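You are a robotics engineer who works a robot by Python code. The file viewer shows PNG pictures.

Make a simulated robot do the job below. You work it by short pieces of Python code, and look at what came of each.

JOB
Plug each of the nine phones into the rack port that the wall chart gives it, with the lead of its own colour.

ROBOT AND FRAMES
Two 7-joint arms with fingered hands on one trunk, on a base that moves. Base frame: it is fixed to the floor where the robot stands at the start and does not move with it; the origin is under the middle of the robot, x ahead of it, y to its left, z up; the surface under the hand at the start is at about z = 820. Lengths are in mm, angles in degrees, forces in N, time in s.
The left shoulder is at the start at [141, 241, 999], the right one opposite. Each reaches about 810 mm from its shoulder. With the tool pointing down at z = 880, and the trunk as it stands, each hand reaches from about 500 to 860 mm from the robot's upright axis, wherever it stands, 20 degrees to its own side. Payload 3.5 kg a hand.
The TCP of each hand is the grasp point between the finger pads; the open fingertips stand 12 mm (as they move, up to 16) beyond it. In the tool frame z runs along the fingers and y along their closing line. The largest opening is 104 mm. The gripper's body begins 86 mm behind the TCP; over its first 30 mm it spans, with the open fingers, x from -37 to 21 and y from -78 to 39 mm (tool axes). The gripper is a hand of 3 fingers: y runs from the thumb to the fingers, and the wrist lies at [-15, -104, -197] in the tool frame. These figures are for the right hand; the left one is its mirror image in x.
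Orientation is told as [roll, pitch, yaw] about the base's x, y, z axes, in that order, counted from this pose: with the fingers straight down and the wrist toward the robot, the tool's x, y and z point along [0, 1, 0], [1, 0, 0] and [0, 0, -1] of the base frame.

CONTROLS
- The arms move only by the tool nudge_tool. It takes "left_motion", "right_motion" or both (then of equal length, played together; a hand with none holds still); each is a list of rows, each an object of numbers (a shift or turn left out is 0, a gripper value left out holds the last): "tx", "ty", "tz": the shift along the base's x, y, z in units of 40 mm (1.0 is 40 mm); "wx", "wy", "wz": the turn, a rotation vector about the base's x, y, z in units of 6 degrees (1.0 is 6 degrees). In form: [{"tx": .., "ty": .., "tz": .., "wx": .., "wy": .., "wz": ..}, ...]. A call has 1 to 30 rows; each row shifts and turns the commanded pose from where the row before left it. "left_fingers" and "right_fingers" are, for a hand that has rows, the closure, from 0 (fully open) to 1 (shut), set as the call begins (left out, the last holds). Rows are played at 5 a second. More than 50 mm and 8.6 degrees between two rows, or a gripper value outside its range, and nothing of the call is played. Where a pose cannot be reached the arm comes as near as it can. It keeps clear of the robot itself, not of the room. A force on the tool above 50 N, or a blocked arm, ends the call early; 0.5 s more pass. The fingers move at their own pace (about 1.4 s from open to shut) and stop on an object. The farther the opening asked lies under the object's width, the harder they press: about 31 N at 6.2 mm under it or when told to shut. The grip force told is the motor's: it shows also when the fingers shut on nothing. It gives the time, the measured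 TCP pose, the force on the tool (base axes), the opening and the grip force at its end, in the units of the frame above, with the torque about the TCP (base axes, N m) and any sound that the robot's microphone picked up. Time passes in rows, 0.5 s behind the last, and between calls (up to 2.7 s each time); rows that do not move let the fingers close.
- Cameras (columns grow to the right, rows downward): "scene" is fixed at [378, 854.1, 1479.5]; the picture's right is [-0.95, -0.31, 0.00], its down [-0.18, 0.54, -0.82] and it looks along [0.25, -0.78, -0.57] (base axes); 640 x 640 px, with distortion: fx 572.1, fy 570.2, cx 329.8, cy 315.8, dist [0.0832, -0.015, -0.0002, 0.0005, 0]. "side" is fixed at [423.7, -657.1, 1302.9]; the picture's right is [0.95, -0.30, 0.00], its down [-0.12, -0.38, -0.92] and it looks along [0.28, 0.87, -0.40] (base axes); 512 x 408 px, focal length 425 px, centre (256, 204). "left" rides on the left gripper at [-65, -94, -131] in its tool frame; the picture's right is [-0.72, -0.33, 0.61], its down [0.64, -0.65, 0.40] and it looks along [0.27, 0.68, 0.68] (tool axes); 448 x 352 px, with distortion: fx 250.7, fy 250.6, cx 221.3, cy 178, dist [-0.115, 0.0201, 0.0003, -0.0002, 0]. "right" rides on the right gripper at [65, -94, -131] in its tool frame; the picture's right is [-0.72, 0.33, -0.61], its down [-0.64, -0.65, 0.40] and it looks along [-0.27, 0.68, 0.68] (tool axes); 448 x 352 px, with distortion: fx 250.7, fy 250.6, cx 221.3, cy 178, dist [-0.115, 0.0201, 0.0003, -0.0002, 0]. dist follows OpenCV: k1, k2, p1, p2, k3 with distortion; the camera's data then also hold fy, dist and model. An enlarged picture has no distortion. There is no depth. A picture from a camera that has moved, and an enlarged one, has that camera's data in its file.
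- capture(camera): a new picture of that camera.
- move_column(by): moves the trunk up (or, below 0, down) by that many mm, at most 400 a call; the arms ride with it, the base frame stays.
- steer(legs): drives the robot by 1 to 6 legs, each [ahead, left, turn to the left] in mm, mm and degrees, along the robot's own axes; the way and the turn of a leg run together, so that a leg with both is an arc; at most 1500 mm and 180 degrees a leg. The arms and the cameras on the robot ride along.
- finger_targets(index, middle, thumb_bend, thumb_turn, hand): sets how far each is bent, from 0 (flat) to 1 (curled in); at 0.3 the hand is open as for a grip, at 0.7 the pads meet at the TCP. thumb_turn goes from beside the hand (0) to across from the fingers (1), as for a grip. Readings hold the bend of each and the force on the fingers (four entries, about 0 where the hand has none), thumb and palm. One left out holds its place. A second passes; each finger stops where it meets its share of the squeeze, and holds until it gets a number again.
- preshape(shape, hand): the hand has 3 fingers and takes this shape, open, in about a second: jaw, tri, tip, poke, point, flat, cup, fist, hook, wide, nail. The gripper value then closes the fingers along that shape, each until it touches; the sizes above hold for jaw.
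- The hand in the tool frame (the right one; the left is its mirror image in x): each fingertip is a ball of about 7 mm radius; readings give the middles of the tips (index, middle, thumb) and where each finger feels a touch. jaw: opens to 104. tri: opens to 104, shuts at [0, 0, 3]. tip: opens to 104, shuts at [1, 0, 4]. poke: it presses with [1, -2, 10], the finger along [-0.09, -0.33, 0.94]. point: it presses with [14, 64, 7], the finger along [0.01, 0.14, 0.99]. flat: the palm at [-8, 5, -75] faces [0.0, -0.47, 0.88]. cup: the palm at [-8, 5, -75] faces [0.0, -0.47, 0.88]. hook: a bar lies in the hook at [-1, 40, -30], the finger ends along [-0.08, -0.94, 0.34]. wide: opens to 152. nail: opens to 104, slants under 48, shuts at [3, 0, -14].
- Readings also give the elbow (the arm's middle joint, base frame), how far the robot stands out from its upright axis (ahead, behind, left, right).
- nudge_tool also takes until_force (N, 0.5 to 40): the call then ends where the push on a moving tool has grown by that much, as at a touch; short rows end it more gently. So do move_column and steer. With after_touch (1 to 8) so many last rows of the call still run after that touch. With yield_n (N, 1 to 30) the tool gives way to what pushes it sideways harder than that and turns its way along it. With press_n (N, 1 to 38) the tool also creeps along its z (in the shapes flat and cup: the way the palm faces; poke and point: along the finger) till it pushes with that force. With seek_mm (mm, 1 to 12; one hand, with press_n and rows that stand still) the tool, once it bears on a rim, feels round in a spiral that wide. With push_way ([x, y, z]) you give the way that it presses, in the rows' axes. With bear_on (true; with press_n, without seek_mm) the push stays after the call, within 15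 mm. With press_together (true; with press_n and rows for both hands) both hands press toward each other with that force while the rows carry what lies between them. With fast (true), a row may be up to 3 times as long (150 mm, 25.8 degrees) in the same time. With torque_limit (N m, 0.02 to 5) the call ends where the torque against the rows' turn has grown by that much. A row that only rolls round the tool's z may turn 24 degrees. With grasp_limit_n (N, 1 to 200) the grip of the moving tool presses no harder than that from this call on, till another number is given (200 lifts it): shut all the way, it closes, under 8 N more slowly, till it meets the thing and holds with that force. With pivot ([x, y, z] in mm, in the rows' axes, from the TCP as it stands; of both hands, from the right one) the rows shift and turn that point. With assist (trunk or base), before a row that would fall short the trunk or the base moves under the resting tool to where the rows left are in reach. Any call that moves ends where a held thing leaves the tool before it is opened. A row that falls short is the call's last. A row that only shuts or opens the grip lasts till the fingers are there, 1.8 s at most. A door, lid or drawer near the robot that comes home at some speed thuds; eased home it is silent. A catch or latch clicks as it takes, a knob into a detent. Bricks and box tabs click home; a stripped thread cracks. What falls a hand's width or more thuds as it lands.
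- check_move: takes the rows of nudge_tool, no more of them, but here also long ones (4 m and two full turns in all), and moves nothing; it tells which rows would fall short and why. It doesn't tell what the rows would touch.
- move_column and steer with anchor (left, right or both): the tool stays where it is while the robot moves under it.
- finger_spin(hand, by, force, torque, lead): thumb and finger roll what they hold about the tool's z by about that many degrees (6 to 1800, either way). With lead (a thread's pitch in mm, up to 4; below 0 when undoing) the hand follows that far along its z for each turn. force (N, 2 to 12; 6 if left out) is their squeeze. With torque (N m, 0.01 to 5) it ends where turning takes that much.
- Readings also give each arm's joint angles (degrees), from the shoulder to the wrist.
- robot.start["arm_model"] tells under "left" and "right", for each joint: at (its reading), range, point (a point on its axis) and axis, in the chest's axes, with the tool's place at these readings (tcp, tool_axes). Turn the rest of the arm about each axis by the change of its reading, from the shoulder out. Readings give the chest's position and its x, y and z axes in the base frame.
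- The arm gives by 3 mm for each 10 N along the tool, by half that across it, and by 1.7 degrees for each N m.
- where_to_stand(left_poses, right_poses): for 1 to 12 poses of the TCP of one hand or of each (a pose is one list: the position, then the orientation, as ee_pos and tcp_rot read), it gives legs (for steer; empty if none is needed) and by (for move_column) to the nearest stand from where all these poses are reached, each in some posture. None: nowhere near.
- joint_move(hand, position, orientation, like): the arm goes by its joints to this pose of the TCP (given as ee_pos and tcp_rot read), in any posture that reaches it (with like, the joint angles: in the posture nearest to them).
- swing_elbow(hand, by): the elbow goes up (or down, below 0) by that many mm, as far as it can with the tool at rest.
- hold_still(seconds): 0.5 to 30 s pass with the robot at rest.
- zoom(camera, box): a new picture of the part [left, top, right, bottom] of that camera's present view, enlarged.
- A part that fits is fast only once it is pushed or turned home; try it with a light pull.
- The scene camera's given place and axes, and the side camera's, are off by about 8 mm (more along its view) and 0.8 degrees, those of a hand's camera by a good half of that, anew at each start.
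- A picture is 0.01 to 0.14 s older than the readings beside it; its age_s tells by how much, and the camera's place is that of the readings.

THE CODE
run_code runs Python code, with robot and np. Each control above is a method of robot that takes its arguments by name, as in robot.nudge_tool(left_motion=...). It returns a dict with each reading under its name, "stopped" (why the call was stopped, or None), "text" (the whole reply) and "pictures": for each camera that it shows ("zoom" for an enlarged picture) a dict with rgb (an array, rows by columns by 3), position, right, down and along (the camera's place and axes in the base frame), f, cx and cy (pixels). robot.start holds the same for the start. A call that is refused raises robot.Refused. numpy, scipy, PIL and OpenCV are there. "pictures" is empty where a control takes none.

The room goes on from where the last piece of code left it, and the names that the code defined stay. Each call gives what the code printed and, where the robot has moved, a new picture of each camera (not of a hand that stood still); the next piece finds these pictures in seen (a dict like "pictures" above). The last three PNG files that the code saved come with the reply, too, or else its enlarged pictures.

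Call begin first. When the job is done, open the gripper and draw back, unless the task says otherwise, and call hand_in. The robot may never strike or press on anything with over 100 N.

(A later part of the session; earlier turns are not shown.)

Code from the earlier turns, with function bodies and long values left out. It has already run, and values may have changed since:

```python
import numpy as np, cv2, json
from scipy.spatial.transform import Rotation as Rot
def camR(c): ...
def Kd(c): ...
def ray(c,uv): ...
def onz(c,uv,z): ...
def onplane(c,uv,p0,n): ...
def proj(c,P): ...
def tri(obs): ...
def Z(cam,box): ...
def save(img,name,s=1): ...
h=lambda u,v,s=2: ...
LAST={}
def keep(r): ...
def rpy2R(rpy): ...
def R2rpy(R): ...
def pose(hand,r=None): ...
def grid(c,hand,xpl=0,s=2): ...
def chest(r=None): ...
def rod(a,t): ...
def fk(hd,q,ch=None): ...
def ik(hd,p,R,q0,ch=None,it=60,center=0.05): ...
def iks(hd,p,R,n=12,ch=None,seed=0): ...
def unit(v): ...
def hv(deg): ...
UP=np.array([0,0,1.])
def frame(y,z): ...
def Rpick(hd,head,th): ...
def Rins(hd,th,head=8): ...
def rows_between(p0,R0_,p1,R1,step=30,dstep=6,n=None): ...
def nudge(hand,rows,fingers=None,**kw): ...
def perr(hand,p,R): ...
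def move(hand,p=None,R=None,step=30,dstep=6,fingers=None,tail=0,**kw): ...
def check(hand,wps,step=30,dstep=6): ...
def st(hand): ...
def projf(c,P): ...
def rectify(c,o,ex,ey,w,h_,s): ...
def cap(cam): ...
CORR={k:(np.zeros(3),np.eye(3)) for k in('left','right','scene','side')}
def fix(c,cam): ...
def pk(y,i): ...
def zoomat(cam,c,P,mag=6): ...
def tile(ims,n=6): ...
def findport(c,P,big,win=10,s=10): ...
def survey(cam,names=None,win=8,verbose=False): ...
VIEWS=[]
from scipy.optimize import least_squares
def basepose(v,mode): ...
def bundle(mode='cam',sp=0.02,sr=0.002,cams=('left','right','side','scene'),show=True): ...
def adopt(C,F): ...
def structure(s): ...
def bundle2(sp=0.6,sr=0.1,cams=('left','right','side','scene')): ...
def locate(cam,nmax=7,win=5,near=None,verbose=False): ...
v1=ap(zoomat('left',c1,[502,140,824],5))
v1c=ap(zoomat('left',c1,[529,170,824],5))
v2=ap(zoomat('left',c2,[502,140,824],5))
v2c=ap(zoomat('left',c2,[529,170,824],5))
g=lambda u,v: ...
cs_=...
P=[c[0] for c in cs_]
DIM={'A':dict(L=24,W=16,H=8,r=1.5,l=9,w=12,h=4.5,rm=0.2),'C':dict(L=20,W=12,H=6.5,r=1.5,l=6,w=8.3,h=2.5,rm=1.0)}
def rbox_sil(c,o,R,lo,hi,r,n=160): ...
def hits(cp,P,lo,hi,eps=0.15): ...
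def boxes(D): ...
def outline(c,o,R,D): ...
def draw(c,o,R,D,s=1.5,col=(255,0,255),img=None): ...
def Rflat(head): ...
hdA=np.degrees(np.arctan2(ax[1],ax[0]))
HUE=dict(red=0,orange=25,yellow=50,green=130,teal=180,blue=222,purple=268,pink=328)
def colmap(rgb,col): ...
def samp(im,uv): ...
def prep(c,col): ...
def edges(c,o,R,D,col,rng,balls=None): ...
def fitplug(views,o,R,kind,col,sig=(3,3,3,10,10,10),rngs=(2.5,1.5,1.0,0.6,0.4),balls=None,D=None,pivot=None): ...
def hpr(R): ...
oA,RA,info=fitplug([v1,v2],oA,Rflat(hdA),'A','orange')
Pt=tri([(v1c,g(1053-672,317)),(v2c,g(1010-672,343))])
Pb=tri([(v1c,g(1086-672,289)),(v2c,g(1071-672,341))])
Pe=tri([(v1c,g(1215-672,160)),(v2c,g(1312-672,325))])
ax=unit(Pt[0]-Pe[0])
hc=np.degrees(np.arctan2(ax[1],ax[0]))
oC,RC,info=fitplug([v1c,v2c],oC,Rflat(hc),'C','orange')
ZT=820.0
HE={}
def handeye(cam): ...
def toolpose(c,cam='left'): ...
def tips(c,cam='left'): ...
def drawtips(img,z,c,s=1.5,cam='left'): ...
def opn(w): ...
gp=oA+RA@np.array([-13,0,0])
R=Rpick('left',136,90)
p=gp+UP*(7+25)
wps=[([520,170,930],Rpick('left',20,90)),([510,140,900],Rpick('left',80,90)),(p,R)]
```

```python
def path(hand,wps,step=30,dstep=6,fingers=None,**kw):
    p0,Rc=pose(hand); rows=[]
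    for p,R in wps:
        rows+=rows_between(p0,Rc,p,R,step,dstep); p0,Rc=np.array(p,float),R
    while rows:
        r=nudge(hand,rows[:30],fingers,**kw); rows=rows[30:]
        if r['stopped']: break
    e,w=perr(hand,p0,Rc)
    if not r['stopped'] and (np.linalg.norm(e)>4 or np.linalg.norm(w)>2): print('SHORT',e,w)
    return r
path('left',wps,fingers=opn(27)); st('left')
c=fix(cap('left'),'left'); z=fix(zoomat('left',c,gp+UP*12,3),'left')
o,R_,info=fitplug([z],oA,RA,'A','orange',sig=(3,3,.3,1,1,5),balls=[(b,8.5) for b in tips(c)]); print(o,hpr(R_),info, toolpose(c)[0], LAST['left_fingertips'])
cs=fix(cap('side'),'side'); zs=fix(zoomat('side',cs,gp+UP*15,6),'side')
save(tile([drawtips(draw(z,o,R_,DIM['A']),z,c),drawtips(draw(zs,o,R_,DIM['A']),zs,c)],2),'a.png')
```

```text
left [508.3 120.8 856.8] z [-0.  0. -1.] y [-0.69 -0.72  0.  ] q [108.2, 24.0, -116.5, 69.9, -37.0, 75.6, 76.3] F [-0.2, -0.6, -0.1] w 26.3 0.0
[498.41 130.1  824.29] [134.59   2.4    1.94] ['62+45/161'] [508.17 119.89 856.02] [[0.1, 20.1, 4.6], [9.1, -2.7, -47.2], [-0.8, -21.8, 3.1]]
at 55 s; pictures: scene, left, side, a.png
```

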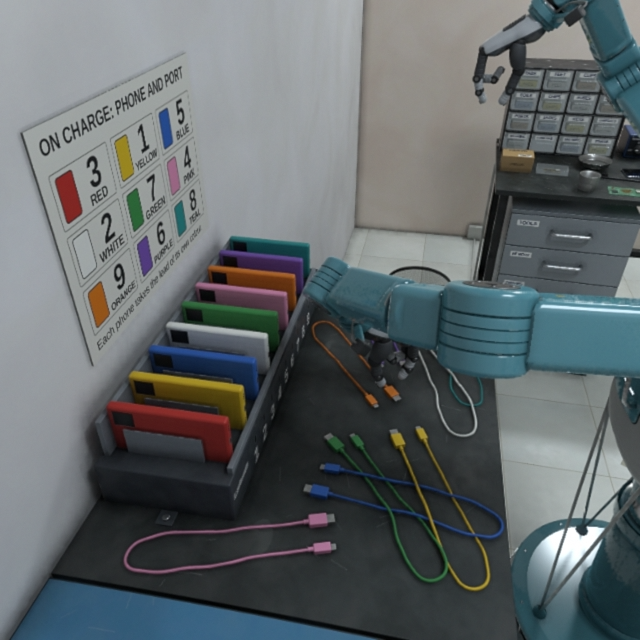

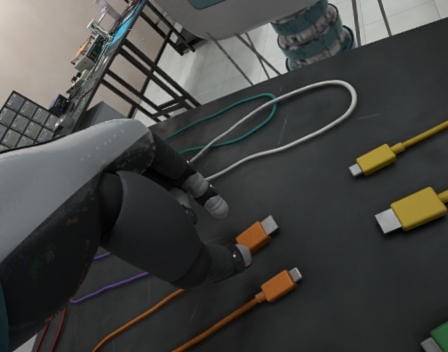

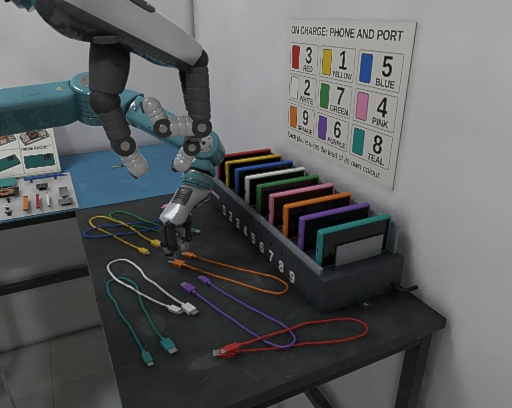

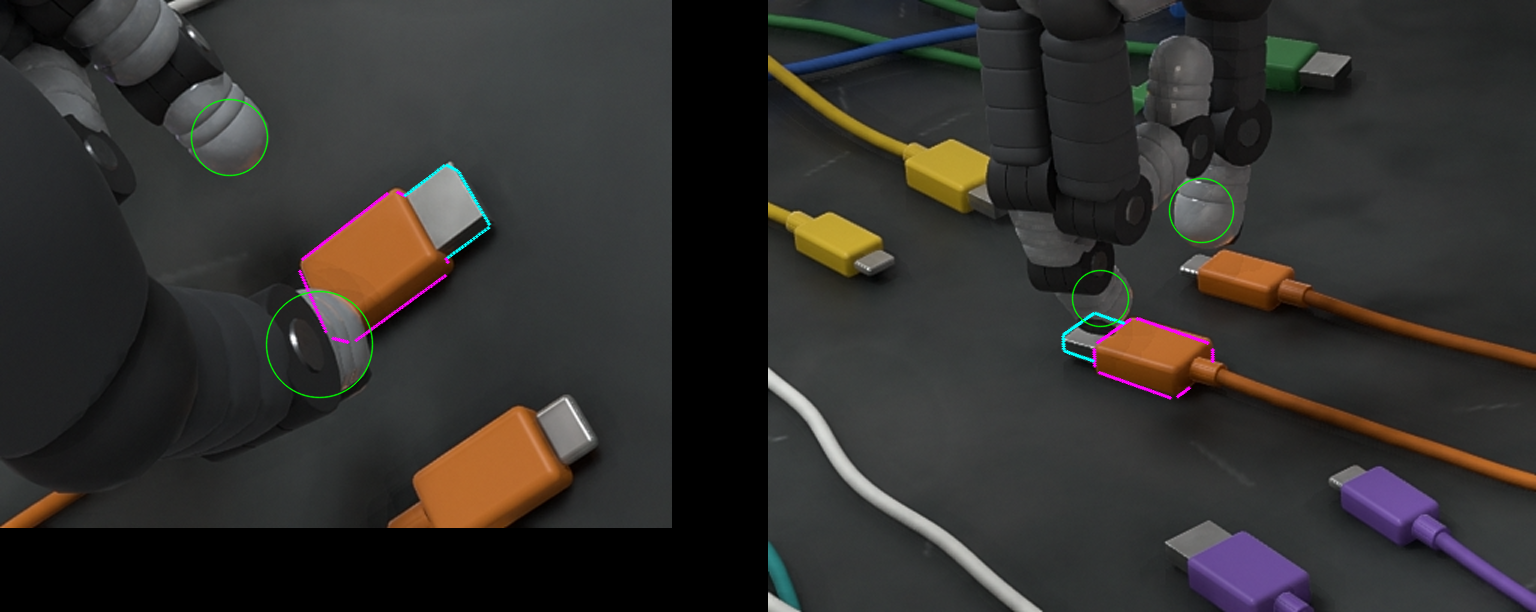

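```python
def row(d=(0,0,0),w=(0,0,0)): return dict(tx=float(d[0]/40),ty=float(d[1]/40),tz=float(d[2]/40),wx=float(w[0]/6),wy=float(w[1]/6),wz=float(w[2]/6))
def fst(hand='left'): print('  pos',LAST[hand+'_ee_pos'],'F',LAST[hand+'_wrist_force'],'w',LAST[hand+'_grip_width'],'G',LAST[hand+'_gripper_force'],'ff',LAST[hand+'_finger forces'],'tips',LAST[hand+'_fingertips'][0],LAST[hand+'_fingertips'][2])
tp,tR=toolpose(c); d=(oA+RA@np.array([-13,0,0]))-tp; d[2]=835-tp[2]; print(d)
r=nudge('left',[row(d/3)]*3+[{}]); fst()
r=nudge('left',[row((0,0,-1))]*9,until_force=2.5); fst(); print(r['text'])
r=nudge('left',[{}]*6,fingers=1,grasp_limit_n=15); fst(); print([l for l in r['text'].split('\n') if 'touch' in l or 'sound' in l])
c=fix(cap('left'),'left'); z=fix(zoomat('left',c,gp,4),'left'); zs=fix(zoomat('side',cs,gp+UP*5,6),'side')
save(tile([drawtips(draw(z,oA,RA,DIM['A']),z,c),drawtips(draw(zs,oA,RA,DIM['A']),zs,c)],2),'a.png')
```

```text
[ -0.29   1.17 -21.02]
  pos [508.8, 121.3, 834.8] F [-0.6, -0.4, 0.2] w 26.3 G 0.0 ff [0.0, 0.0, 0.0, 0.1, 0.1, 0.0] tips [0.1, 20.1, 4.6] [-0.8, -21.8, 3.1]
STOPPED: stopped in row 5 (left hand): the force on the tool changed by as much as was asked; the commanded pose now lies on the row's line, as far along as the tool got
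  pos [508.3, 123.1, 831.6] F [-0.2, -0.9, 0.5] w 26.7 G 0.1 ff [0.0, 0.0, 0.0, 0.1, 0.2, 0.0] tips [0.1, 20.1, 4.6] [-0.8, -21.8, 3.1]
clock: 57.3
left_ee_pos: [508.3, 123.1, 831.6]
left_tcp_rot: [-0.1, 0.0, -134.1]
left_wrist_force: [-0.2, -0.9, 0.5]
left_torque: [0.02, 0.02, -0.03]
left_grip_width: 26.7
left_gripper_force: 0.1
left_shape: tip
left_bend: [0.59, 0.93, 0.61, 1.0]
left_finger forces: [0.0, 0.0, 0.0, 0.1, 0.2, 0.0]
left_fingertips: [[0.1, 20.1, 4.6], [9.1, -2.7, -47.2], [-0.8, -21.8, 3.1]]
left_joint angles: [105.5, 23.6, -116.9, 68.6, -38.0, 74.2, 74.6]
left_elbow: [378.8, 339.0, 1129.8]
right_ee_pos: [450.2, -330.8, 1200.7]
right_tcp_rot: [0.2, -0.3, -0.1]
right_wrist_force: [-1.0, 0.5, -0.1]
right_torque: [0.02, -0.01, 0.02]
right_grip_width: 22.3
right_gripper_force: 0.0
right_shape: tip
right_bend: [0.62, 0.93, 0.62, 1.0]
right_finger forces: [0.0, 0.0, 0.2, 0.1, 0.0, 0.0]
right_fingertips: [[0.0, 17.4, 3.8], [-8.4, -3.3, -47.3], [0.0, -17.9, 2.5]]
right_joint angles: [134.4, 66.0, -71.7, 107.8, 92.7, -103.9, 41.9]
right_elbow: [208.0, -505.5, 1207.3]
left joints allow a turn about the tool's z of: [270.0, -70.0]
trunk travel left (down, up): [-219.0, 535.0]
robot x, y, heading: [-2.3, 0.7, -0.1]
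stands out: [649.0, 240.0, 415.0, 575.0]
chest position: [71.6, -0.0, 1126.1]
chest axes: [[0.9796, 0.0, -0.2011], [0.0, 1.0, 0.0], [0.2011, 0.0, 0.9796]]
stopped in row 5 (left hand): the force on the tool changed by as much as was asked; the commanded pose now lies on the row's line, as far along as the tool got
  pos [508.4, 123.2, 831.7] F [0.1, -0.1, 0.6] w 13.8 G 14.8 ff [13.2, 0.1, 0.1, 0.0, 12.9, 0.1] tips [-1.5, 12.7, 2.9] [0.2, -12.2, 2.0]
['left_touch: [[-0.3, 9.0, 3.8], -, [-0.5, -7.0, 3.4]]']
at 59 s; pictures: scene, left, side, a.png
```

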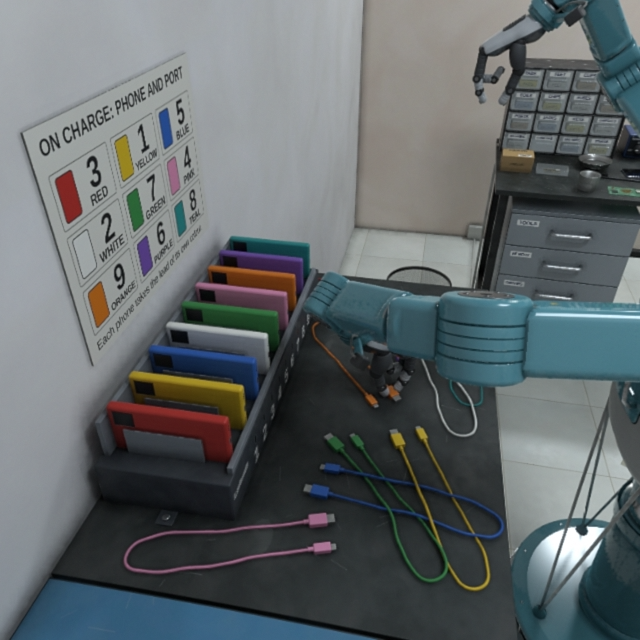

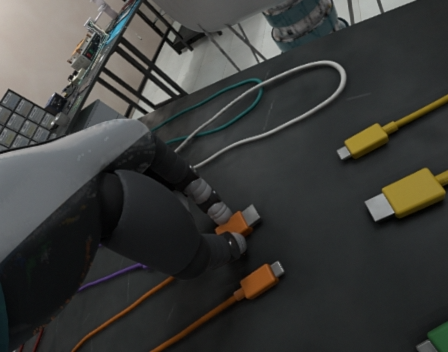

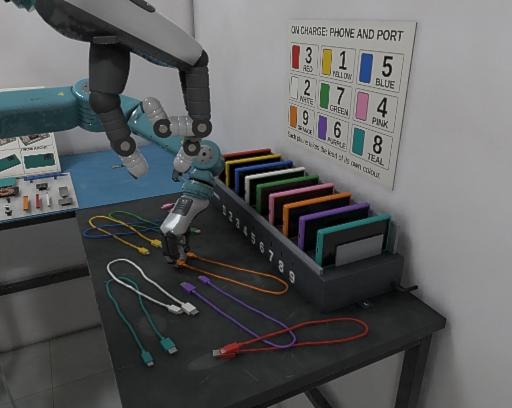

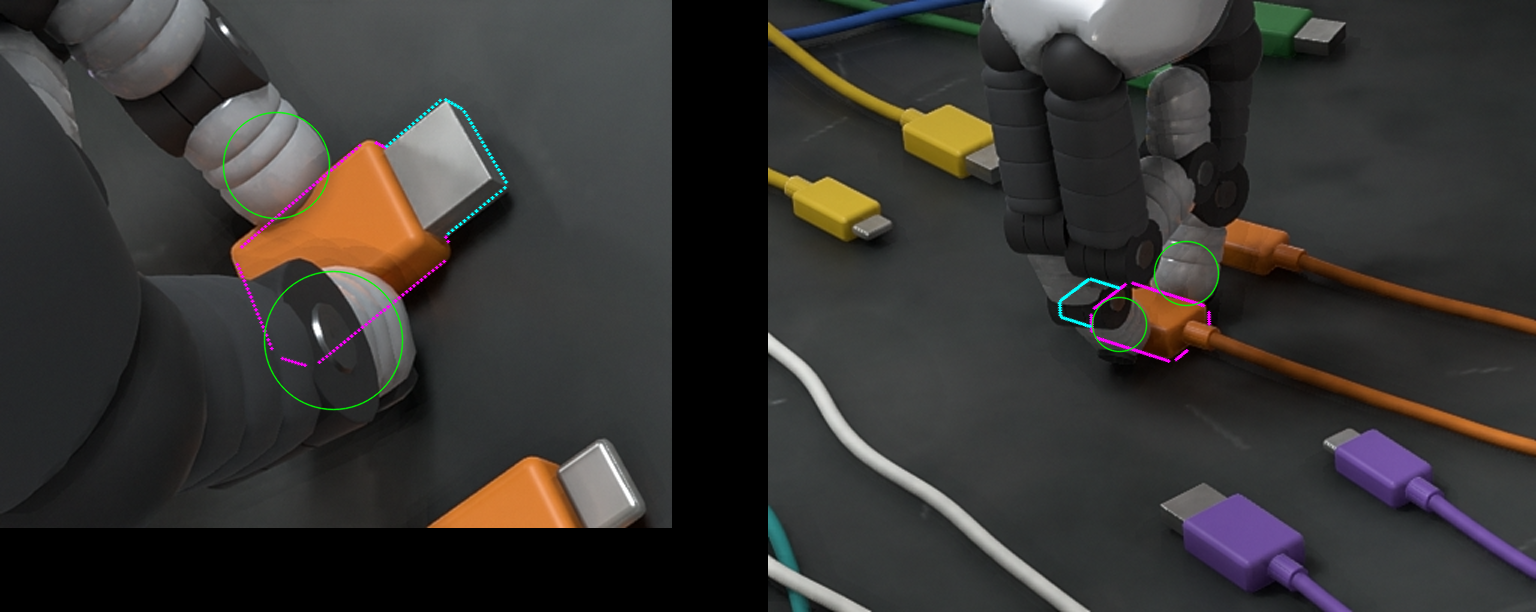

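```python
HELD={}
def held_from_world(c,o,R):
    p,Rt=toolpose(c); HELD['o']=Rt.T@(o-p); HELD['R']=Rt.T@R
def held_world(c):
    p,Rt=toolpose(c); return p+Rt@HELD['o'],Rt@HELD['R']
def held_desc():
    R=HELD['R']; a=R[:,0]; cen=HELD['o']
    th=np.degrees(np.arctan2(-a[0],a[2])); yaw=np.degrees(np.arcsin(a[1])); roll=np.degrees(np.arcsin(R[1,2]))
    pin=R.T@(np.array([0,0,3.7])-HELD['o'])
    return 'theta %.1f skew %.1f roll %.1f pinch in plug %s'%(th,yaw,roll,pin)
def see_held(col,kind,sig=(1.5,1,1.5,6,10,4),extra=(),c=None,ap=None,rngs=(2.5,1.5,1.0,0.6,0.4),show=True,s=1.0):
    if c is None: c=fix(cap('left'),'left'); ap=lambda z:fix(z,'left')
    o,R=held_world(c); D=DIM[kind]; cen=o+R[:,0]*(-4)
    vs=[ap(zoomat('left',c,cen,4.5))]
    for e in extra:
        if isinstance(e,str): vs.append(fix(zoomat(e,FIXED[e],cen,6),e))
        else: vs.append(e[0](zoomat('right',e[1],cen,e[2] if len(e)>2 else 5)))
    T=tips(c); balls=[(T[0],8),(T[2],9.5),((T[2]+toolpose(c)[1]@np.array([0,-9,-14])),10.5)]
    pv=R.T@((T[0]+T[2])/2-o)
    o,R,info=fitplug(vs,o,R,kind,col,sig=sig,balls=balls,rngs=rngs,pivot=pv); held_from_world(c,o,R)
    print(' held',held_desc(),info,'| world',o,hpr(R))
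    if show: save(tile([draw(v,o,R,D,s) for v in vs],3),'held.png')
    return o,R,vs,c
FIXED={'side':fix(cap('side'),'side'),'scene':fix(cap('scene'),'scene')}
held_from_world(c,oA,RA); see_held('orange','A',show=False)
r=nudge('left',[row((0,0,8))]*4+[{}]); fst()
_=see_held('orange','A',extra=['side'],s=1.5)
```

```text
held theta 94.1 skew -3.9 roll -5.4 pinch in plug [-12.34  -0.88   5.35] ['31+45/161'] | world [499.49 129.68 824.35] [131.94   4.26   5.79]
  pos [508.0, 122.7, 863.4] F [0.1, -0.7, -0.2] w 13.8 G 15.2 ff [12.8, 0.0, 0.0, 0.1, 11.7, 0.1] tips [-1.5, 12.7, 2.9] [0.2, -12.2, 2.0]
 held theta 90.2 skew -0.8 roll -4.3 pinch in plug [-12.49  -0.9    5.19] ['26+34/160', '29+9/166'] | world [499.65 128.63 855.29] [135.13   0.29   4.35]
at 60 s; pictures: scene, left, side, held.png
```

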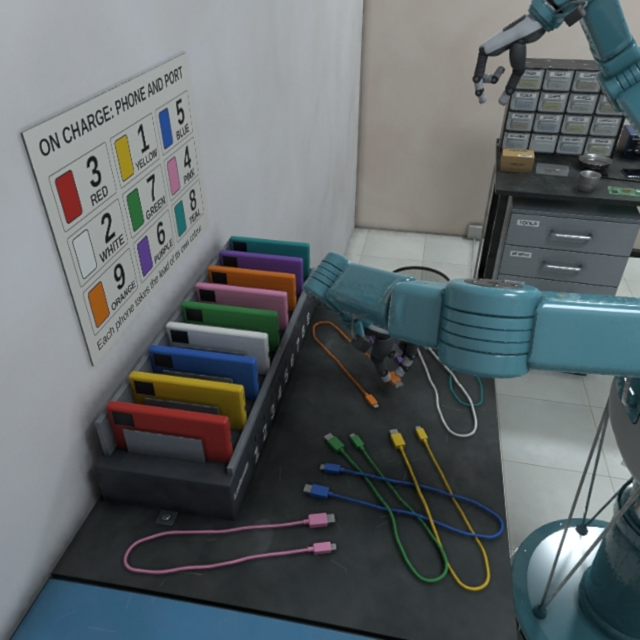

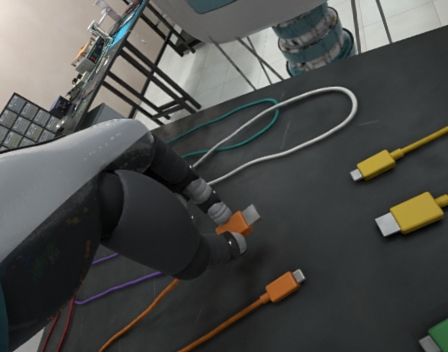

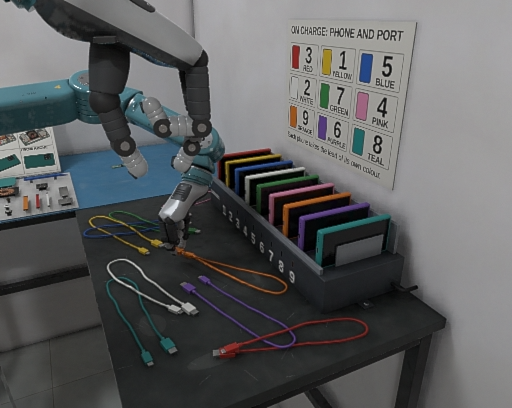

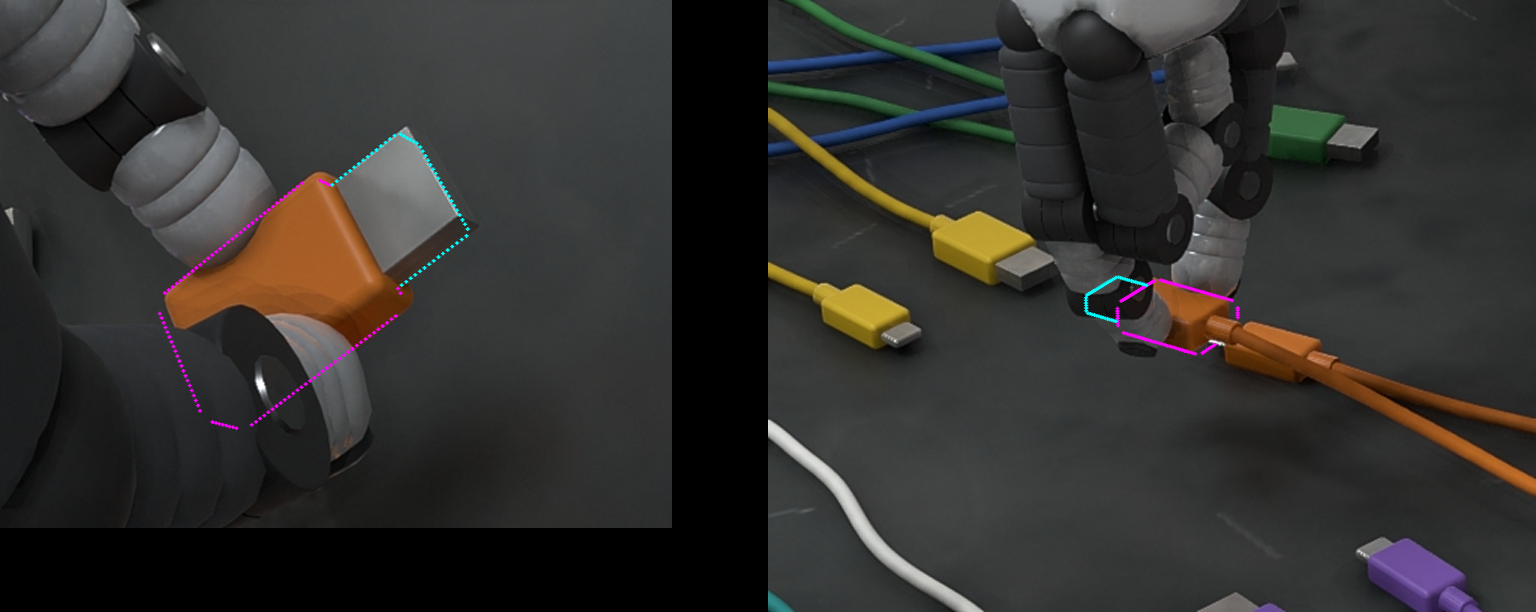

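```python
wps=[([540,130,880],Rpick('left',90,90)),([580,130,880],Rpick('left',40,90)),([605,120,870],Rpick('left',-10,90))]
t=check('left',wps); print(t)
if 'every row is in reach' in t:
    path('left',wps,step=15,dstep=6); st('left'); fst()
    _=see_held('orange','A',extra=['side'],s=1.2)
```

```text
every row is in reach
left fingertips at the last pose, as now bent (base frame): [[608.0, 131.0, 868.0], [596.0, 118.0, 929.0], [603.0, 107.0, 868.0]]
STOPPED: stopped in row 4 (left hand): the held thing left the tool; the commanded pose is now the measured one
left [515.  123.3 868.6] z [-0. -0. -1.] y [-0.82 -0.57  0.01] q [107.2, 19.7, -114.3, 62.0, -38.6, 86.1, 67.0] F [0.3, 0.5, -0.1] w 1.0 0.1
  pos [515.0, 123.3, 868.6] F [0.3, 0.5, -0.1] w 1.0 G 0.1 ff [0.1, 0.1, 0.0, 0.0, 0.0, 0.0] tips [-1.4, 9.0, 3.7] [0.0, -7.9, 3.2]
 held theta 89.0 skew -5.1 roll -4.6 pinch in plug [-11.07   0.11   4.54] ['0+0/161', '0+12/164'] | world [511.26 131.57 859.8 ] [119.77  -1.1    4.76]
at 61 s; pictures: scene, left, side, held.png
```

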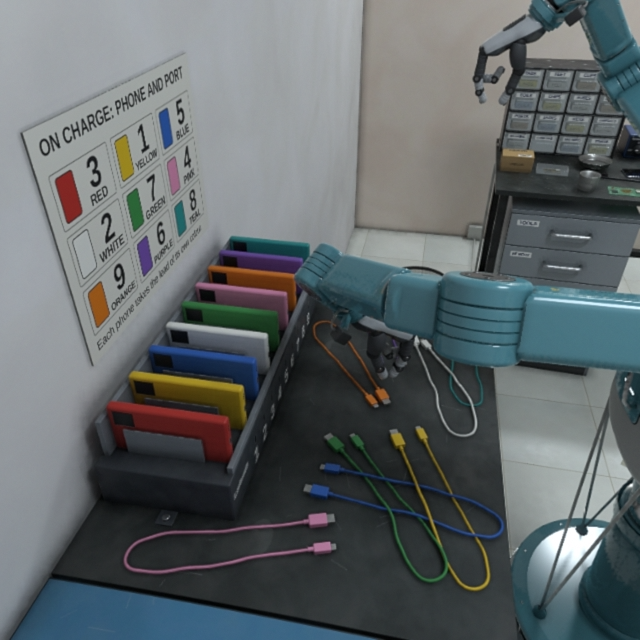

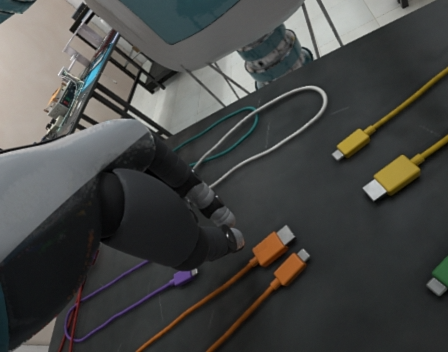

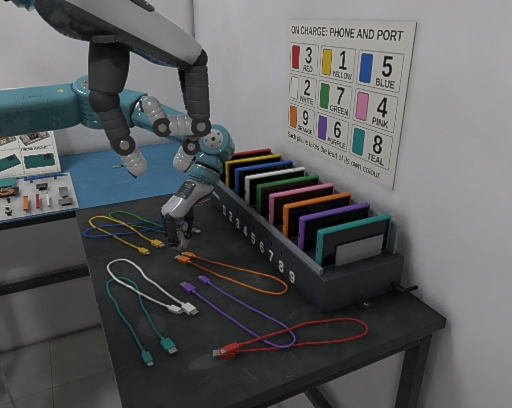

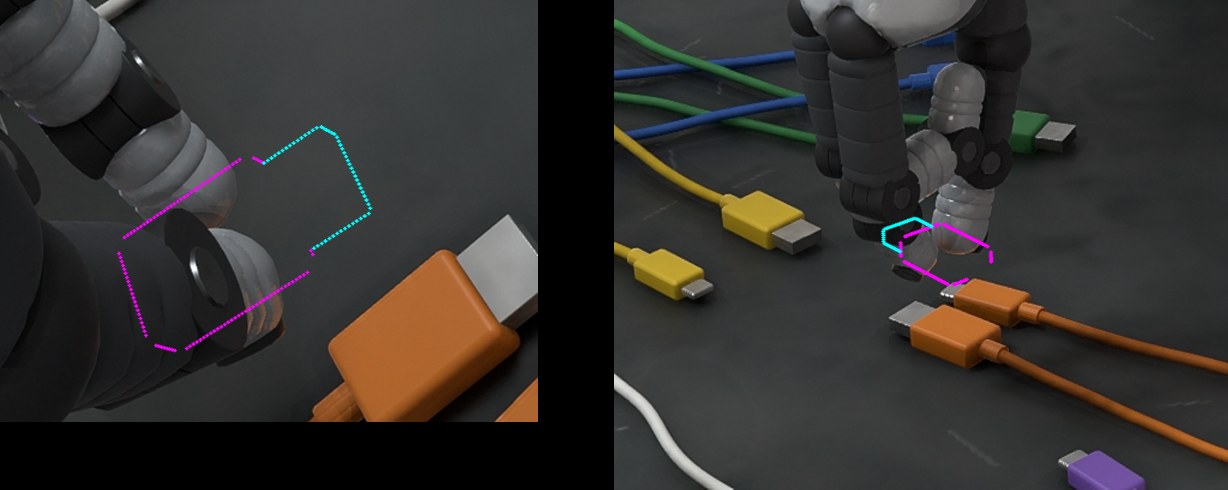

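```python
from scipy.spatial import cKDTree
def seg(a,b,d=0.6):
    a=np.array(a,float);b=np.array(b,float); m=max(1,int(np.linalg.norm(b-a)/d)); t=(np.arange(m)+.5)/m; return a+(b-a)*t[:,None]
def outline(c,o,R,D):
    """points, normals, kind (0 body outline, 1 shell outline, 2 shell inner edge)"""
    B,M=boxes(D); cp=R.T@(np.array(c['position'])-o)
    Pb,Nb=rbox_sil(c,o,R,*B,D['r']); Pm,Nm=rbox_sil(c,o,R,*M,D['rm'])
    kb=~hits(cp,Pb,*M)&~hits(cp,Pb,[-D['L']-7,-2.7,-2.7],[-D['L'],2.7,2.7]); km=(Pm[:,0]>0.2)&~hits(cp,Pm,*B,eps=0.4)
    P=[Pb[kb],Pm[km]];N=[Nb[kb],Nm[km]];K=[np.zeros(kb.sum()),np.ones(km.sum())]
    l,w,hh=D['l'],D['w']/2,D['h']/2; sy=np.sign(cp[1]);sz=np.sign(cp[2]); cu=unit(cp-np.array([l/2,0,0])); rm=D['rm']
    def add(a,b,k,sgn=None):
        Q=seg(a,b); n=unit(np.cross(np.array(b,float)-a,cp-np.array(a,float)))
        if sgn is not None and n@np.array(sgn)<0: n=-n
        Q=Q[~hits(cp,Q+np.array([0.05,0,0]),*B,eps=0.02)]; P.append(Q);N.append(np.tile(n,(len(Q),1)));K.append(np.full(len(Q),k))
    vy=abs(cu[1])>0.2; vz=abs(cu[2])>0.2; vx=cu[0]>0.2
    if cu[0]>0.03:
        if vz: add([0,-w+rm+.3,sz*hh],[0,w-rm-.3,sz*hh],0,[1,0,0])
        if vy and rm<0.5: add([0,sy*w,-hh+.3],[0,sy*w,hh-.3],0,[1,0,0])
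    if rm<0.5:
        w-=0.06;hh-=0.06;l-=0.06
        if vy and vz: add([0.5,sy*w,sz*hh],[l-.5,sy*w,sz*hh],2)
        if vx and vz: add([l,-w+.5,sz*hh],[l,w-.5,sz*hh],2)
        if vx and vy: add([l,sy*w,-hh+.5],[l,sy*w,hh-.5],2)
    return np.vstack(P),np.vstack(N),np.concatenate(K)
def edges(c,o,R,D,col,rng,balls=None):
    prep(c,col); P,N,k=outline(c,o,R,D); Pw=o+P@R.T; uv=projf(c,Pw); n=projf(c,Pw+0.2*N@R.T)-uv; n/=np.linalg.norm(n,axis=1)[:,None]
    s=c['f']/((o-c['position'])@c['along']); H,W=c['rgb'].shape[:2]
    ok=(uv[:,0]>4)&(uv[:,0]<W-5)&(uv[:,1]>4)&(uv[:,1]<H-5)
    if balls is not None:
        d=Pw-c['position']; dist=np.linalg.norm(d,axis=1); d=d/dist[:,None]
        for b,rad in balls:
            v=b-c['position']; tt=d@v; off=np.linalg.norm(v-tt[:,None]*d,axis=1)
            ok&=~((off<rad)&((tt<dist+2)|(k>0)|(col=='white')))
        for b,rad in balls[:2]: ok&=np.linalg.norm(Pw-b,axis=1)>rad
    stp=min(0.5,0.1*s); m=int(np.ceil((rng*s+4)/stp)); t=np.arange(-m,m+1)*stp
    Q=uv[:,None,:]+t[None,:,None]*n[:,None,:]; G=samp(c['_g'],Q); M=samp(c['_m'],Q)
    dG=np.gradient(G,axis=1)/stp; mag=np.linalg.norm(dG,axis=2); off=max(1,int(round(max(1.5,0.3*s)/stp)))
    Mi=np.roll(M,off,1);Mo=np.roll(M,-off,1)
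    Gi=np.roll(G,off,1); grey=np.clip(1.8-(Gi.max(2)-Gi.min(2))/1.5,0,1)
    wb=np.clip(Mi-Mo,0,1); wm=grey*np.where((dG.sum(2)<0)|(k[:,None]==2),1,0.6)*(1 if col=='white' else 1-np.maximum(Mi,Mo))
    resp=np.where(k[:,None]==0,wb*np.minimum(mag,1.5+0.1*mag),wm*np.minimum(mag,0.8+0.15*mag))*np.exp(-0.5*(t/(rng*s))**2)
    resp[:,:off+1]=0;resp[:,-off-1:]=0
    j=resp.argmax(1); best=resp[np.arange(len(j)),j]; tt=np.zeros(len(j))
    for i in range(len(j)):
        a=max(j[i]-off,0); sg=mag[i,a:j[i]+off+1]; tt[i]=(a+pk(sg,int(np.argmax(sg)))-m)*stp
    q=uv+tt[:,None]*n; ok&=best>0.2
    km=k>0
    if km.any():
        dn,_=cKDTree(uv[km]).query(q); ok&=~(km&(dn<0.7*np.abs(tt)-0.1*s))
    return P[ok],q[ok],n[ok],s,np.minimum(k[ok],1),len(P)
o,R_,info=fitplug([z],oA,RA,'A','orange',sig=(1.5,1,1.5,6,10,4),balls=[(b,8.5) for b in tips(c)[[0,2]]]); print(o,hpr(R_),info, toolpose(c)[0])
im1=draw(z,o,R_,DIM['A'],1.2)
# coarse finder for plugs that lie on the table
def findflat(c,col,kind,near,rad=25,head=None,dh=40,s=3):
    D=DIM[kind]; W=2*(rad+30); cen=np.array([near[0],near[1],ZT+D['H']*0.6])
    im=rectify(c,cen,[1,0,0],[0,1,0],W,W,s); m=colmap(im,col).astype(np.float32)
    gq=np.clip((im.min(2)/255.-0.25)/0.15,0,1)*(1-m if col!='white' else 1); gq=gq.astype(np.float32)
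    n=int(26*s); xx,yy=np.meshgrid(np.arange(-n,n+1)/s,np.arange(-n,n+1)/s); best=(-1e9,)
    for hd_ in (np.arange(0,360,5) if head is None else np.arange(head-dh,head+dh+1,4)):
        a=hv(hd_); u=xx*a[0]+yy*a[1]; v=-xx*a[1]+yy*a[0]
        body=(abs(u)<D['L']/2)&(abs(v)<D['W']/2); ring=(abs(u)<D['L']/2+6)&(abs(v)<D['W']/2+6)&~((abs(u)<D['L']/2+1.5)&(abs(v)<D['W']/2+2))&~((u<0)&(abs(v)<3.5))
        tail=(u<-D['L']/2)&(u>-D['L']/2-12)&(abs(v)<2); met=(u>D['L']/2)&(u<D['L']/2+D['l'])&(abs(v)<D['w']/2)
        if col=='white': ring&=~met
        T=(body/body.sum()-0.8*ring/ring.sum()+0.2*tail/tail.sum()).astype(np.float32)
        sc=cv2.filter2D(m,-1,T)+0.25*cv2.filter2D(gq,-1,(met/met.sum()).astype(np.float32))
        k=int(30*s); sc=sc[k:-k,k:-k]; y,x=np.unravel_index(sc.argmax(),sc.shape)
        if sc[y,x]>best[0]: best=(sc[y,x],hd_,(x+k-(im.shape[1]-1)/2)/s,(y+k-(im.shape[0]-1)/2)/s)
    R=Rflat(best[1]); o=np.array([cen[0]+best[2],cen[1]+best[3],ZT+D['H']/2])+R[:,0]*D['L']/2
    return o,R,float(best[0])
def seeflat(cam,col,kind,near,head=None,rad=20,c=None,mag=4,sig=(3,3,.15,1,1,8)):
    c=c or (FIXED[cam] if cam in FIXED else fix(cap(cam),cam))
    z=fix(zoomat(cam,c,[near[0],near[1],ZT+4],mag),cam); o,R,sc=findflat(z,col,kind,near,rad,head)
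    o,R,info=fitplug([z],o,R,kind,col,sig=sig,rngs=(2,1,0.6,0.4),balls=[(b,8.5) for b in tips(c,cam)[[0,2]]] if cam in HE else None)
    print(' ',cam,col,kind,'centre',o-R[:,0]*DIM[kind]['L']/2,hpr(R),round(sc,2),info); return o,R,z
oy,Ry,zy=seeflat('left','yellow','A',[470,240],-70,mag=3)
oy2,Ry2,zy2=seeflat('side','yellow','A',[470,240],-70,mag=6)
oy3,Ry3,zy3=seeflat('scene','yellow','A',[470,240],-70,mag=6)
save(tile([im1,draw(zy,oy,Ry,DIM['A'],1.2),draw(zy2,oy2,Ry2,DIM['A'],1),draw(zy3,oy3,Ry3,DIM['A'],0.7)],2),'a.png')
```

```text
[498.8  130.82 824.85] [135.28  -0.25   2.52] ['51+84/221'] [509.04 121.17 832.35]
  left yellow A centre [473.07 224.   824.05] [-57.41  -0.6   -0.02] 1.44 ['116+51/198']
  side yellow A centre [471.97 224.72 824.01] [-57.2   -0.58   1.42] 1.2 ['118+83/223']
  scene yellow A centre [468.29 243.87 824.01] [-58.37  -0.27  -0.03] 1.37 ['117+54/178']
at 61 s; pictures: a.png
```

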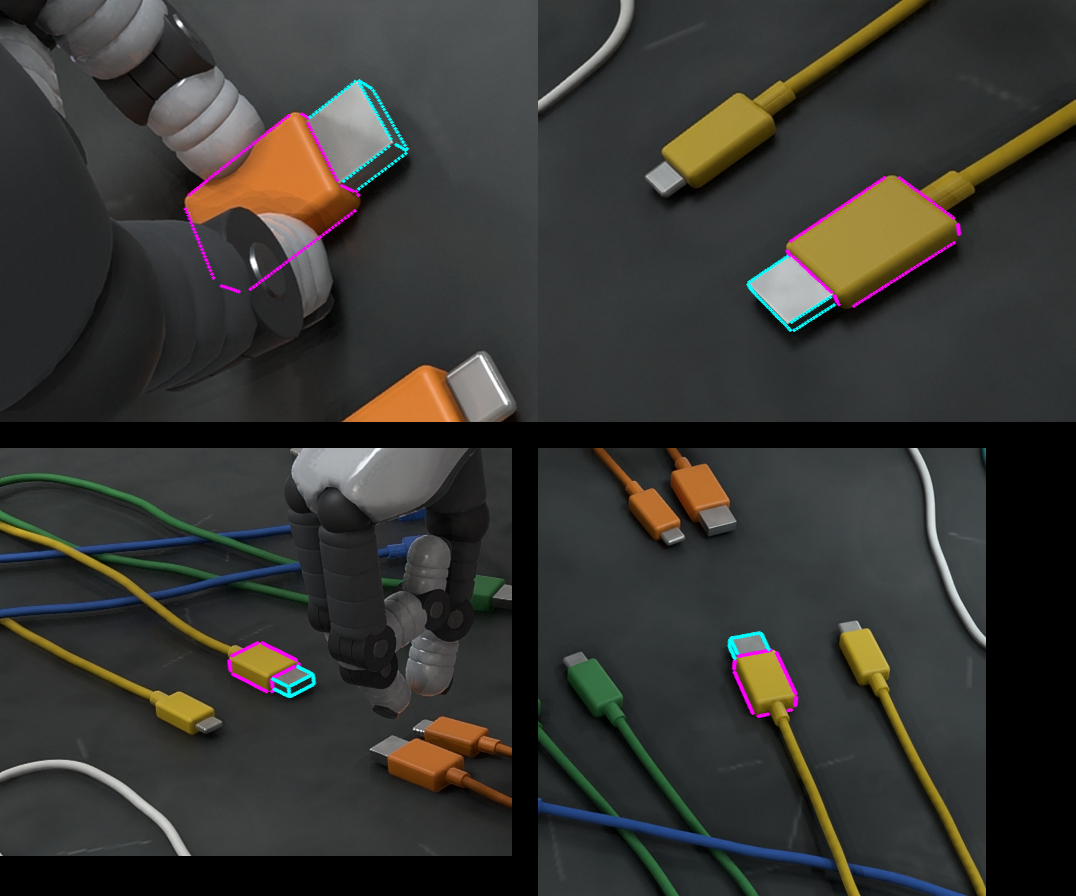

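```python
def reach(hand,wps):
    t=check(hand,wps); ok='every row is in reach' in t
    if not ok: print(t)
    return ok
def grasp_pose(o,R,kind,th,back=None,hand='left'):
    D=DIM[kind]; back=D['L']/2+1 if back is None else back
    Rt=Rpick(hand,hpr(R)[0],th); pin=o-R[:,0]*back; pin[2]=ZT+7.5
    return pin-Rt@np.array([0,0,3.7]),Rt
p,R=grasp_pose(oy,Ry,'A',58)
wps=[([520,170,900],Rpick('left',60,90)),([510,200,900],Rpick('left',-10,80)),(p+UP*20,R)]
if reach('left',wps+[(p,R)]):
    path('left',wps,fingers=opn(24),grasp_limit_n=15); st('left')
    c=fix(cap('left'),'left'); oy,Ry,zy=seeflat('left','yellow','A',[472,224],-57,rad=8,c=c)
    save(drawtips(draw(zy,oy,Ry,DIM['A']),zy,c),'a.png')
```

```text
left hand would fall short: row 9 (row 9: joint 5 at its end (1 is at the shoulder); short by 8.0 mm and 0.0 degrees; another posture of the arm reaches the last pose; with assist the robot looks for a place from which the rows are in reach)
left fingertips at the last pose, as now bent (base frame): [[481.0, 229.0, 827.0], [451.0, 252.0, 865.0], [466.0, 221.0, 828.0]]
at 61 s; pictures: scene, side
```

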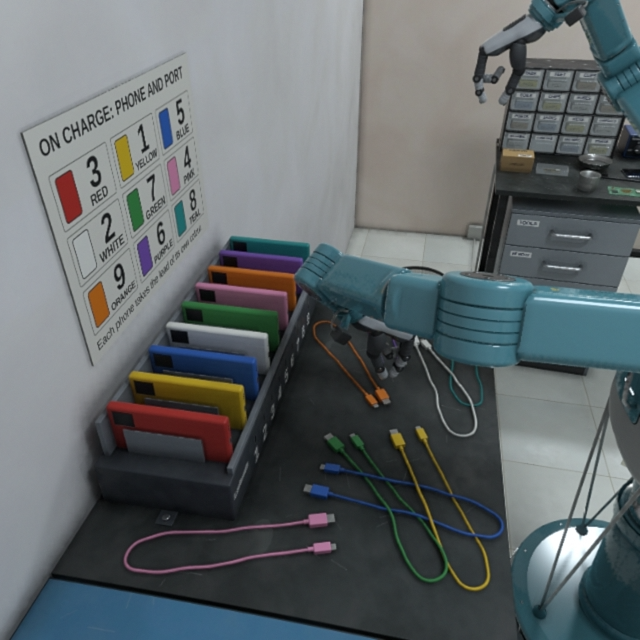

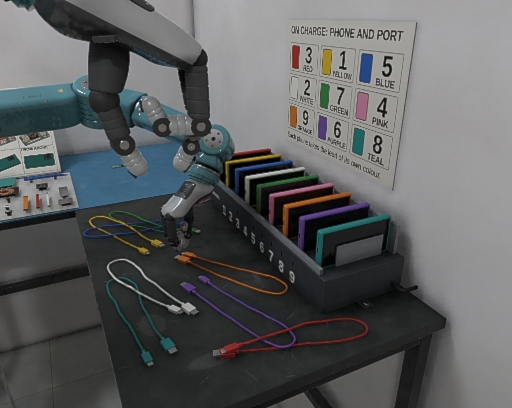

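```python
p,R=grasp_pose(oy,Ry,'A',66)
wps=[([520,170,900],Rpick('left',60,90)),([510,200,900],Rpick('left',-10,80)),(p+UP*20,R)]
if reach('left',wps+[(p,R)]):
    path('left',wps,fingers=opn(23),grasp_limit_n=15); st('left')
    c=fix(cap('left'),'left'); oy,Ry,zy=seeflat('left','yellow','A',[472,224],-57,rad=8,c=c)
    p,R=grasp_pose(oy,Ry,'A',66); tp,tR=toolpose(c); d=p-tp; print(d)
    d[2]+=4; r=nudge('left',[row(d/3)]*3+[{}]); fst()
    r=nudge('left',[row((0,0,-1))]*9,until_force=2.5); fst()
    c=fix(cap('left'),'left'); z=fix(zoomat('left',c,p,4),'left'); zs=fix(zoomat('side',FIXED['side'],p,6),'side')
    im=[drawtips(draw(z,oy,Ry,DIM['A'],1.2),z,c,1.2),drawtips(draw(zs,oy,Ry,DIM['A'],1.2),zs,c,1.2)]
    r=nudge('left',[{}]*10,press_n=12,push_way=[0,0,-1]); fst(); print(r['text'].split('\n')[-3:])
    save(tile(im,2),'a.png')
```

```text
left [471.3 224.6 851.3] z [ 0.22 -0.34 -0.91] y [0.85 0.53 0.01] q [108.5, 62.1, -122.8, 138.2, -154.7, 70.6, -45.0] F [-0.6, 0.2, 0.0] w 20.0 0.0
  left yellow A centre [471.71 224.64 824.05] [-57.78   0.19   1.04] 0.65 ['65+69/197']
[ -1.69   2.55 -20.18]
  pos [472.0, 228.1, 835.2] F [-0.6, 0.7, 0.2] w 20.0 G 0.1 ff [0.1, 0.1, 0.0, 0.0, 0.0, 0.0] tips [0.3, 17.7, 4.3] [0.3, -19.8, 2.5]
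STOPPED: stopped in row 4 (left hand): the force on the tool changed by as much as was asked; the commanded pose now lies on the row's line, as far along as the tool got
  pos [470.5, 227.7, 833.8] F [-0.8, 0.1, 0.8] w 20.1 G 0.1 ff [0.0, 0.0, 0.0, 0.0, 0.4, 0.0] tips [0.3, 17.7, 4.3] [0.5, -19.2, 3.3]
  pos [470.8, 228.3, 832.9] F [-2.6, 0.7, 14.6] w 21.0 G 0.1 ff [1.0, 0.0, 0.1, 0.0, 13.2, 0.1] tips [0.3, 17.7, 4.3] [0.5, -19.2, 3.3]
['stands out: [506.0, 240.0, 564.0, 575.0]', 'chest position: [70.2, -0.7, 1128.5]', 'chest axes: [[0.9802, 0.0001, -0.198], [0.0, 1.0, 0.0003], [0.198, -0.0002, 0.9802]]']
at 74 s; pictures: scene, left, side, a.png
```

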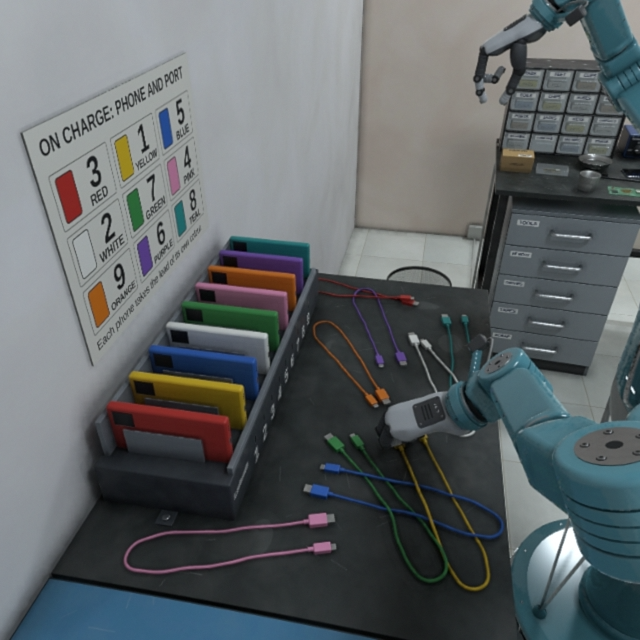

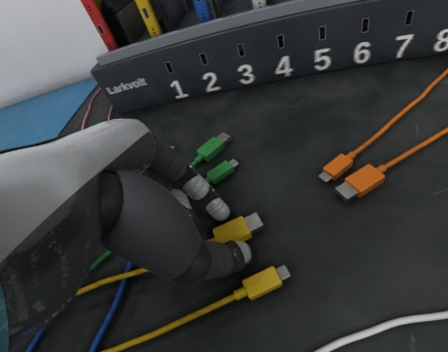

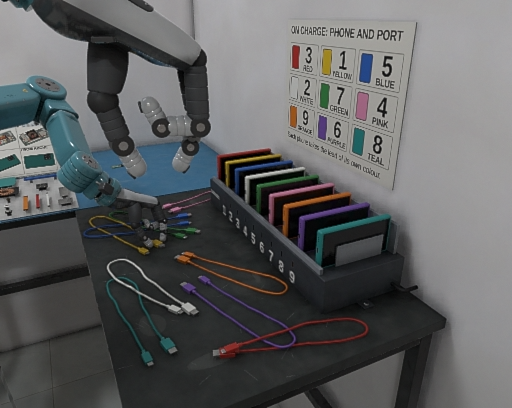

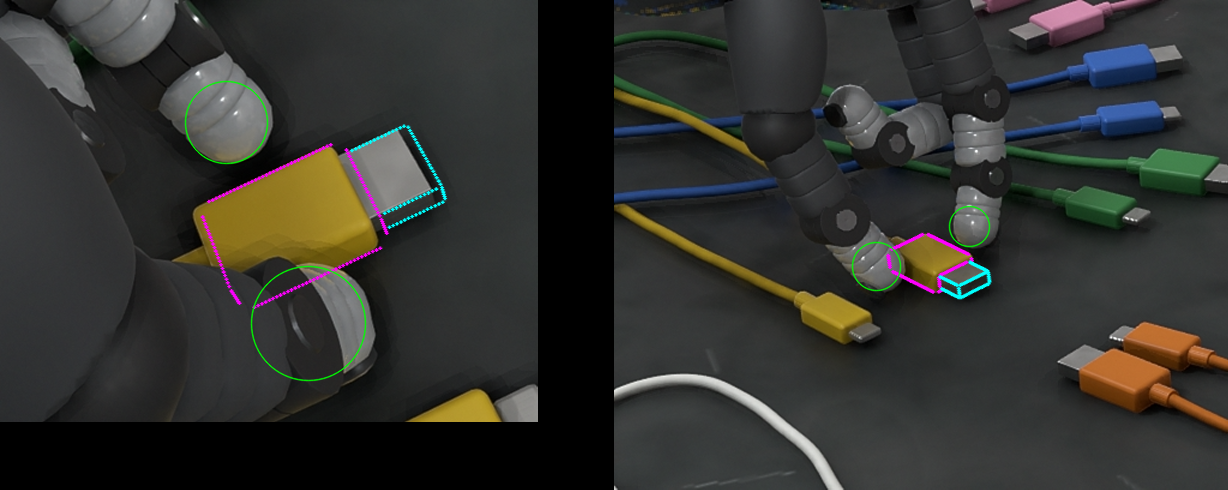

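```python
def tch(r): return [l for l in r['text'].split('\n') if 'touch' in l or 'sound' in l]
print(tch(r), r.keys()); print(r['text'].split('\n')[:14])
zs=Z('side',[135,225,178,259]); save(zs,'a.png',2)
```

```text
['left_touch: [[5.7, 19.5, 11.1], -, [4.9, -21.3, 11.4]]'] dict_keys(['stopped', 'text', 'clock', 'left_ee_pos', 'left_tcp_rot', 'left_wrist_force', 'left_mean force', 'left_torque', 'left_grip_width', 'left_gripper_force', 'left_shape', 'left_bend', 'left_finger forces', 'left_fingertips', 'left_touch', 'left_joint angles', 'left_elbow', 'right_ee_pos', 'right_tcp_rot', 'right_wrist_force', 'right_mean force', 'right_torque', 'right_grip_width', 'right_gripper_force', 'right_shape', 'right_bend', 'right_finger forces', 'right_fingertips', 'right_joint angles', 'right_elbow', "left joints allow a turn about the tool's z of", 'trunk travel left (down, up)', 'robot x, y, heading', 'stands out', 'chest position', 'chest axes', 'pictures'])
['clock: 73.8', 'left_ee_pos: [470.8, 228.3, 832.9]', 'left_tcp_rot: [-24.3, -0.3, 32.2]', 'left_wrist_force: [-2.6, 0.7, 14.6]', 'left_mean force: [-2.07, 1.58, 11.53]', 'left_torque: [-0.07, 0.25, -0.07]', 'left_grip_width: 21.0', 'left_gripper_force: 0.1', 'left_shape: tip', 'left_bend: [0.6, 0.93, 0.62, 1.0]', 'left_finger forces: [1.0, 0.0, 0.1, 0.0, 13.2, 0.1]', 'left_fingertips: [[0.3, 17.7, 4.3], [8.3, -3.5, -46.8], [0.5, -19.2, 3.3]]', 'left_touch: [[5.7, 19.5, 11.1], -, [4.9, -21.3, 11.4]]', 'left_joint angles: [105.0, 62.2, -123.5, 136.7, -158.7, 69.2, -43.6]']
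at 74 s; pictures: a.png
```

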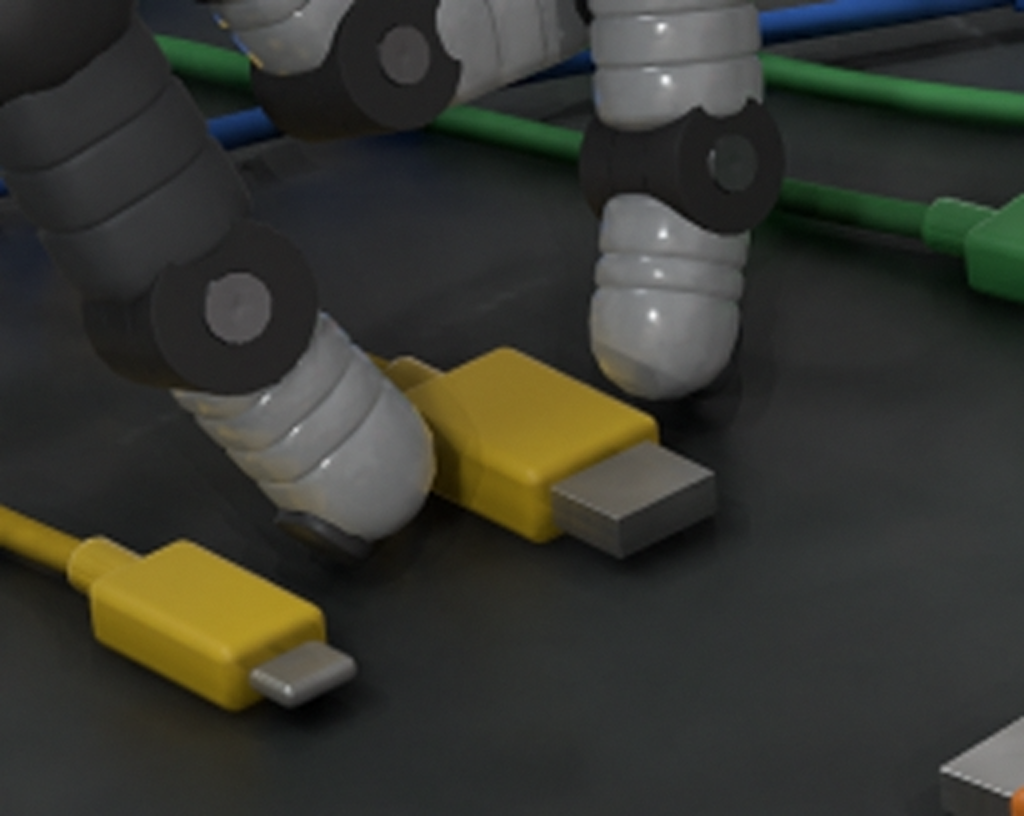

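```python
nudge('left',[row((0,0,15))]*2)
pin=oy-Ry[:,0]*12; R=Rpick('left',hpr(Ry)[0],90)
move('left',[pin[0],pin[1],860],R)
keep(robot.preshape(shape='nail',hand='left'))
r=nudge('left',[{}]*7,fingers=opn(26)); fst(); r=nudge('left',[{}]*2); fst(); print(LAST['left_fingertips'],LAST['left_bend'])
c=fix(cap('left'),'left'); T=tips(c); mid=(T[0]+T[2])/2; print(mid, np.array(LAST['left_fingertips'])[[0,2]].mean(0))
zs=fix(zoomat('side',FIXED['side'],mid-UP*15,6),'side'); save(drawtips(draw(zs,oy,Ry,DIM['A'],2),zs,c,2),'a.png')
```

```text
pos [473.2, 225.2, 860.6] F [0.5, -0.3, -0.4] w 25.9 G 0.1 ff [0.0, 0.0, 0.1, 0.0, 0.0, 0.1] tips [-1.8, 20.7, -13.6] [-2.1, -21.0, -14.9]
  pos [473.2, 225.2, 860.6] F [-0.1, 0.3, -0.2] w 25.9 G 0.1 ff [0.1, 0.1, 0.0, 0.1, 0.0, 0.0] tips [-1.8, 20.7, -13.6] [-2.1, -21.0, -14.9]
[[-1.8, 20.7, -13.6], [8.8, -3.5, -47.1], [-2.1, -21.0, -14.9]] [0.71, 0.93, 0.5, 1.0]
[472.97 221.37 875.  ] [ -1.95  -0.15 -14.25]
at 81 s; pictures: scene, left, side, a.png
```

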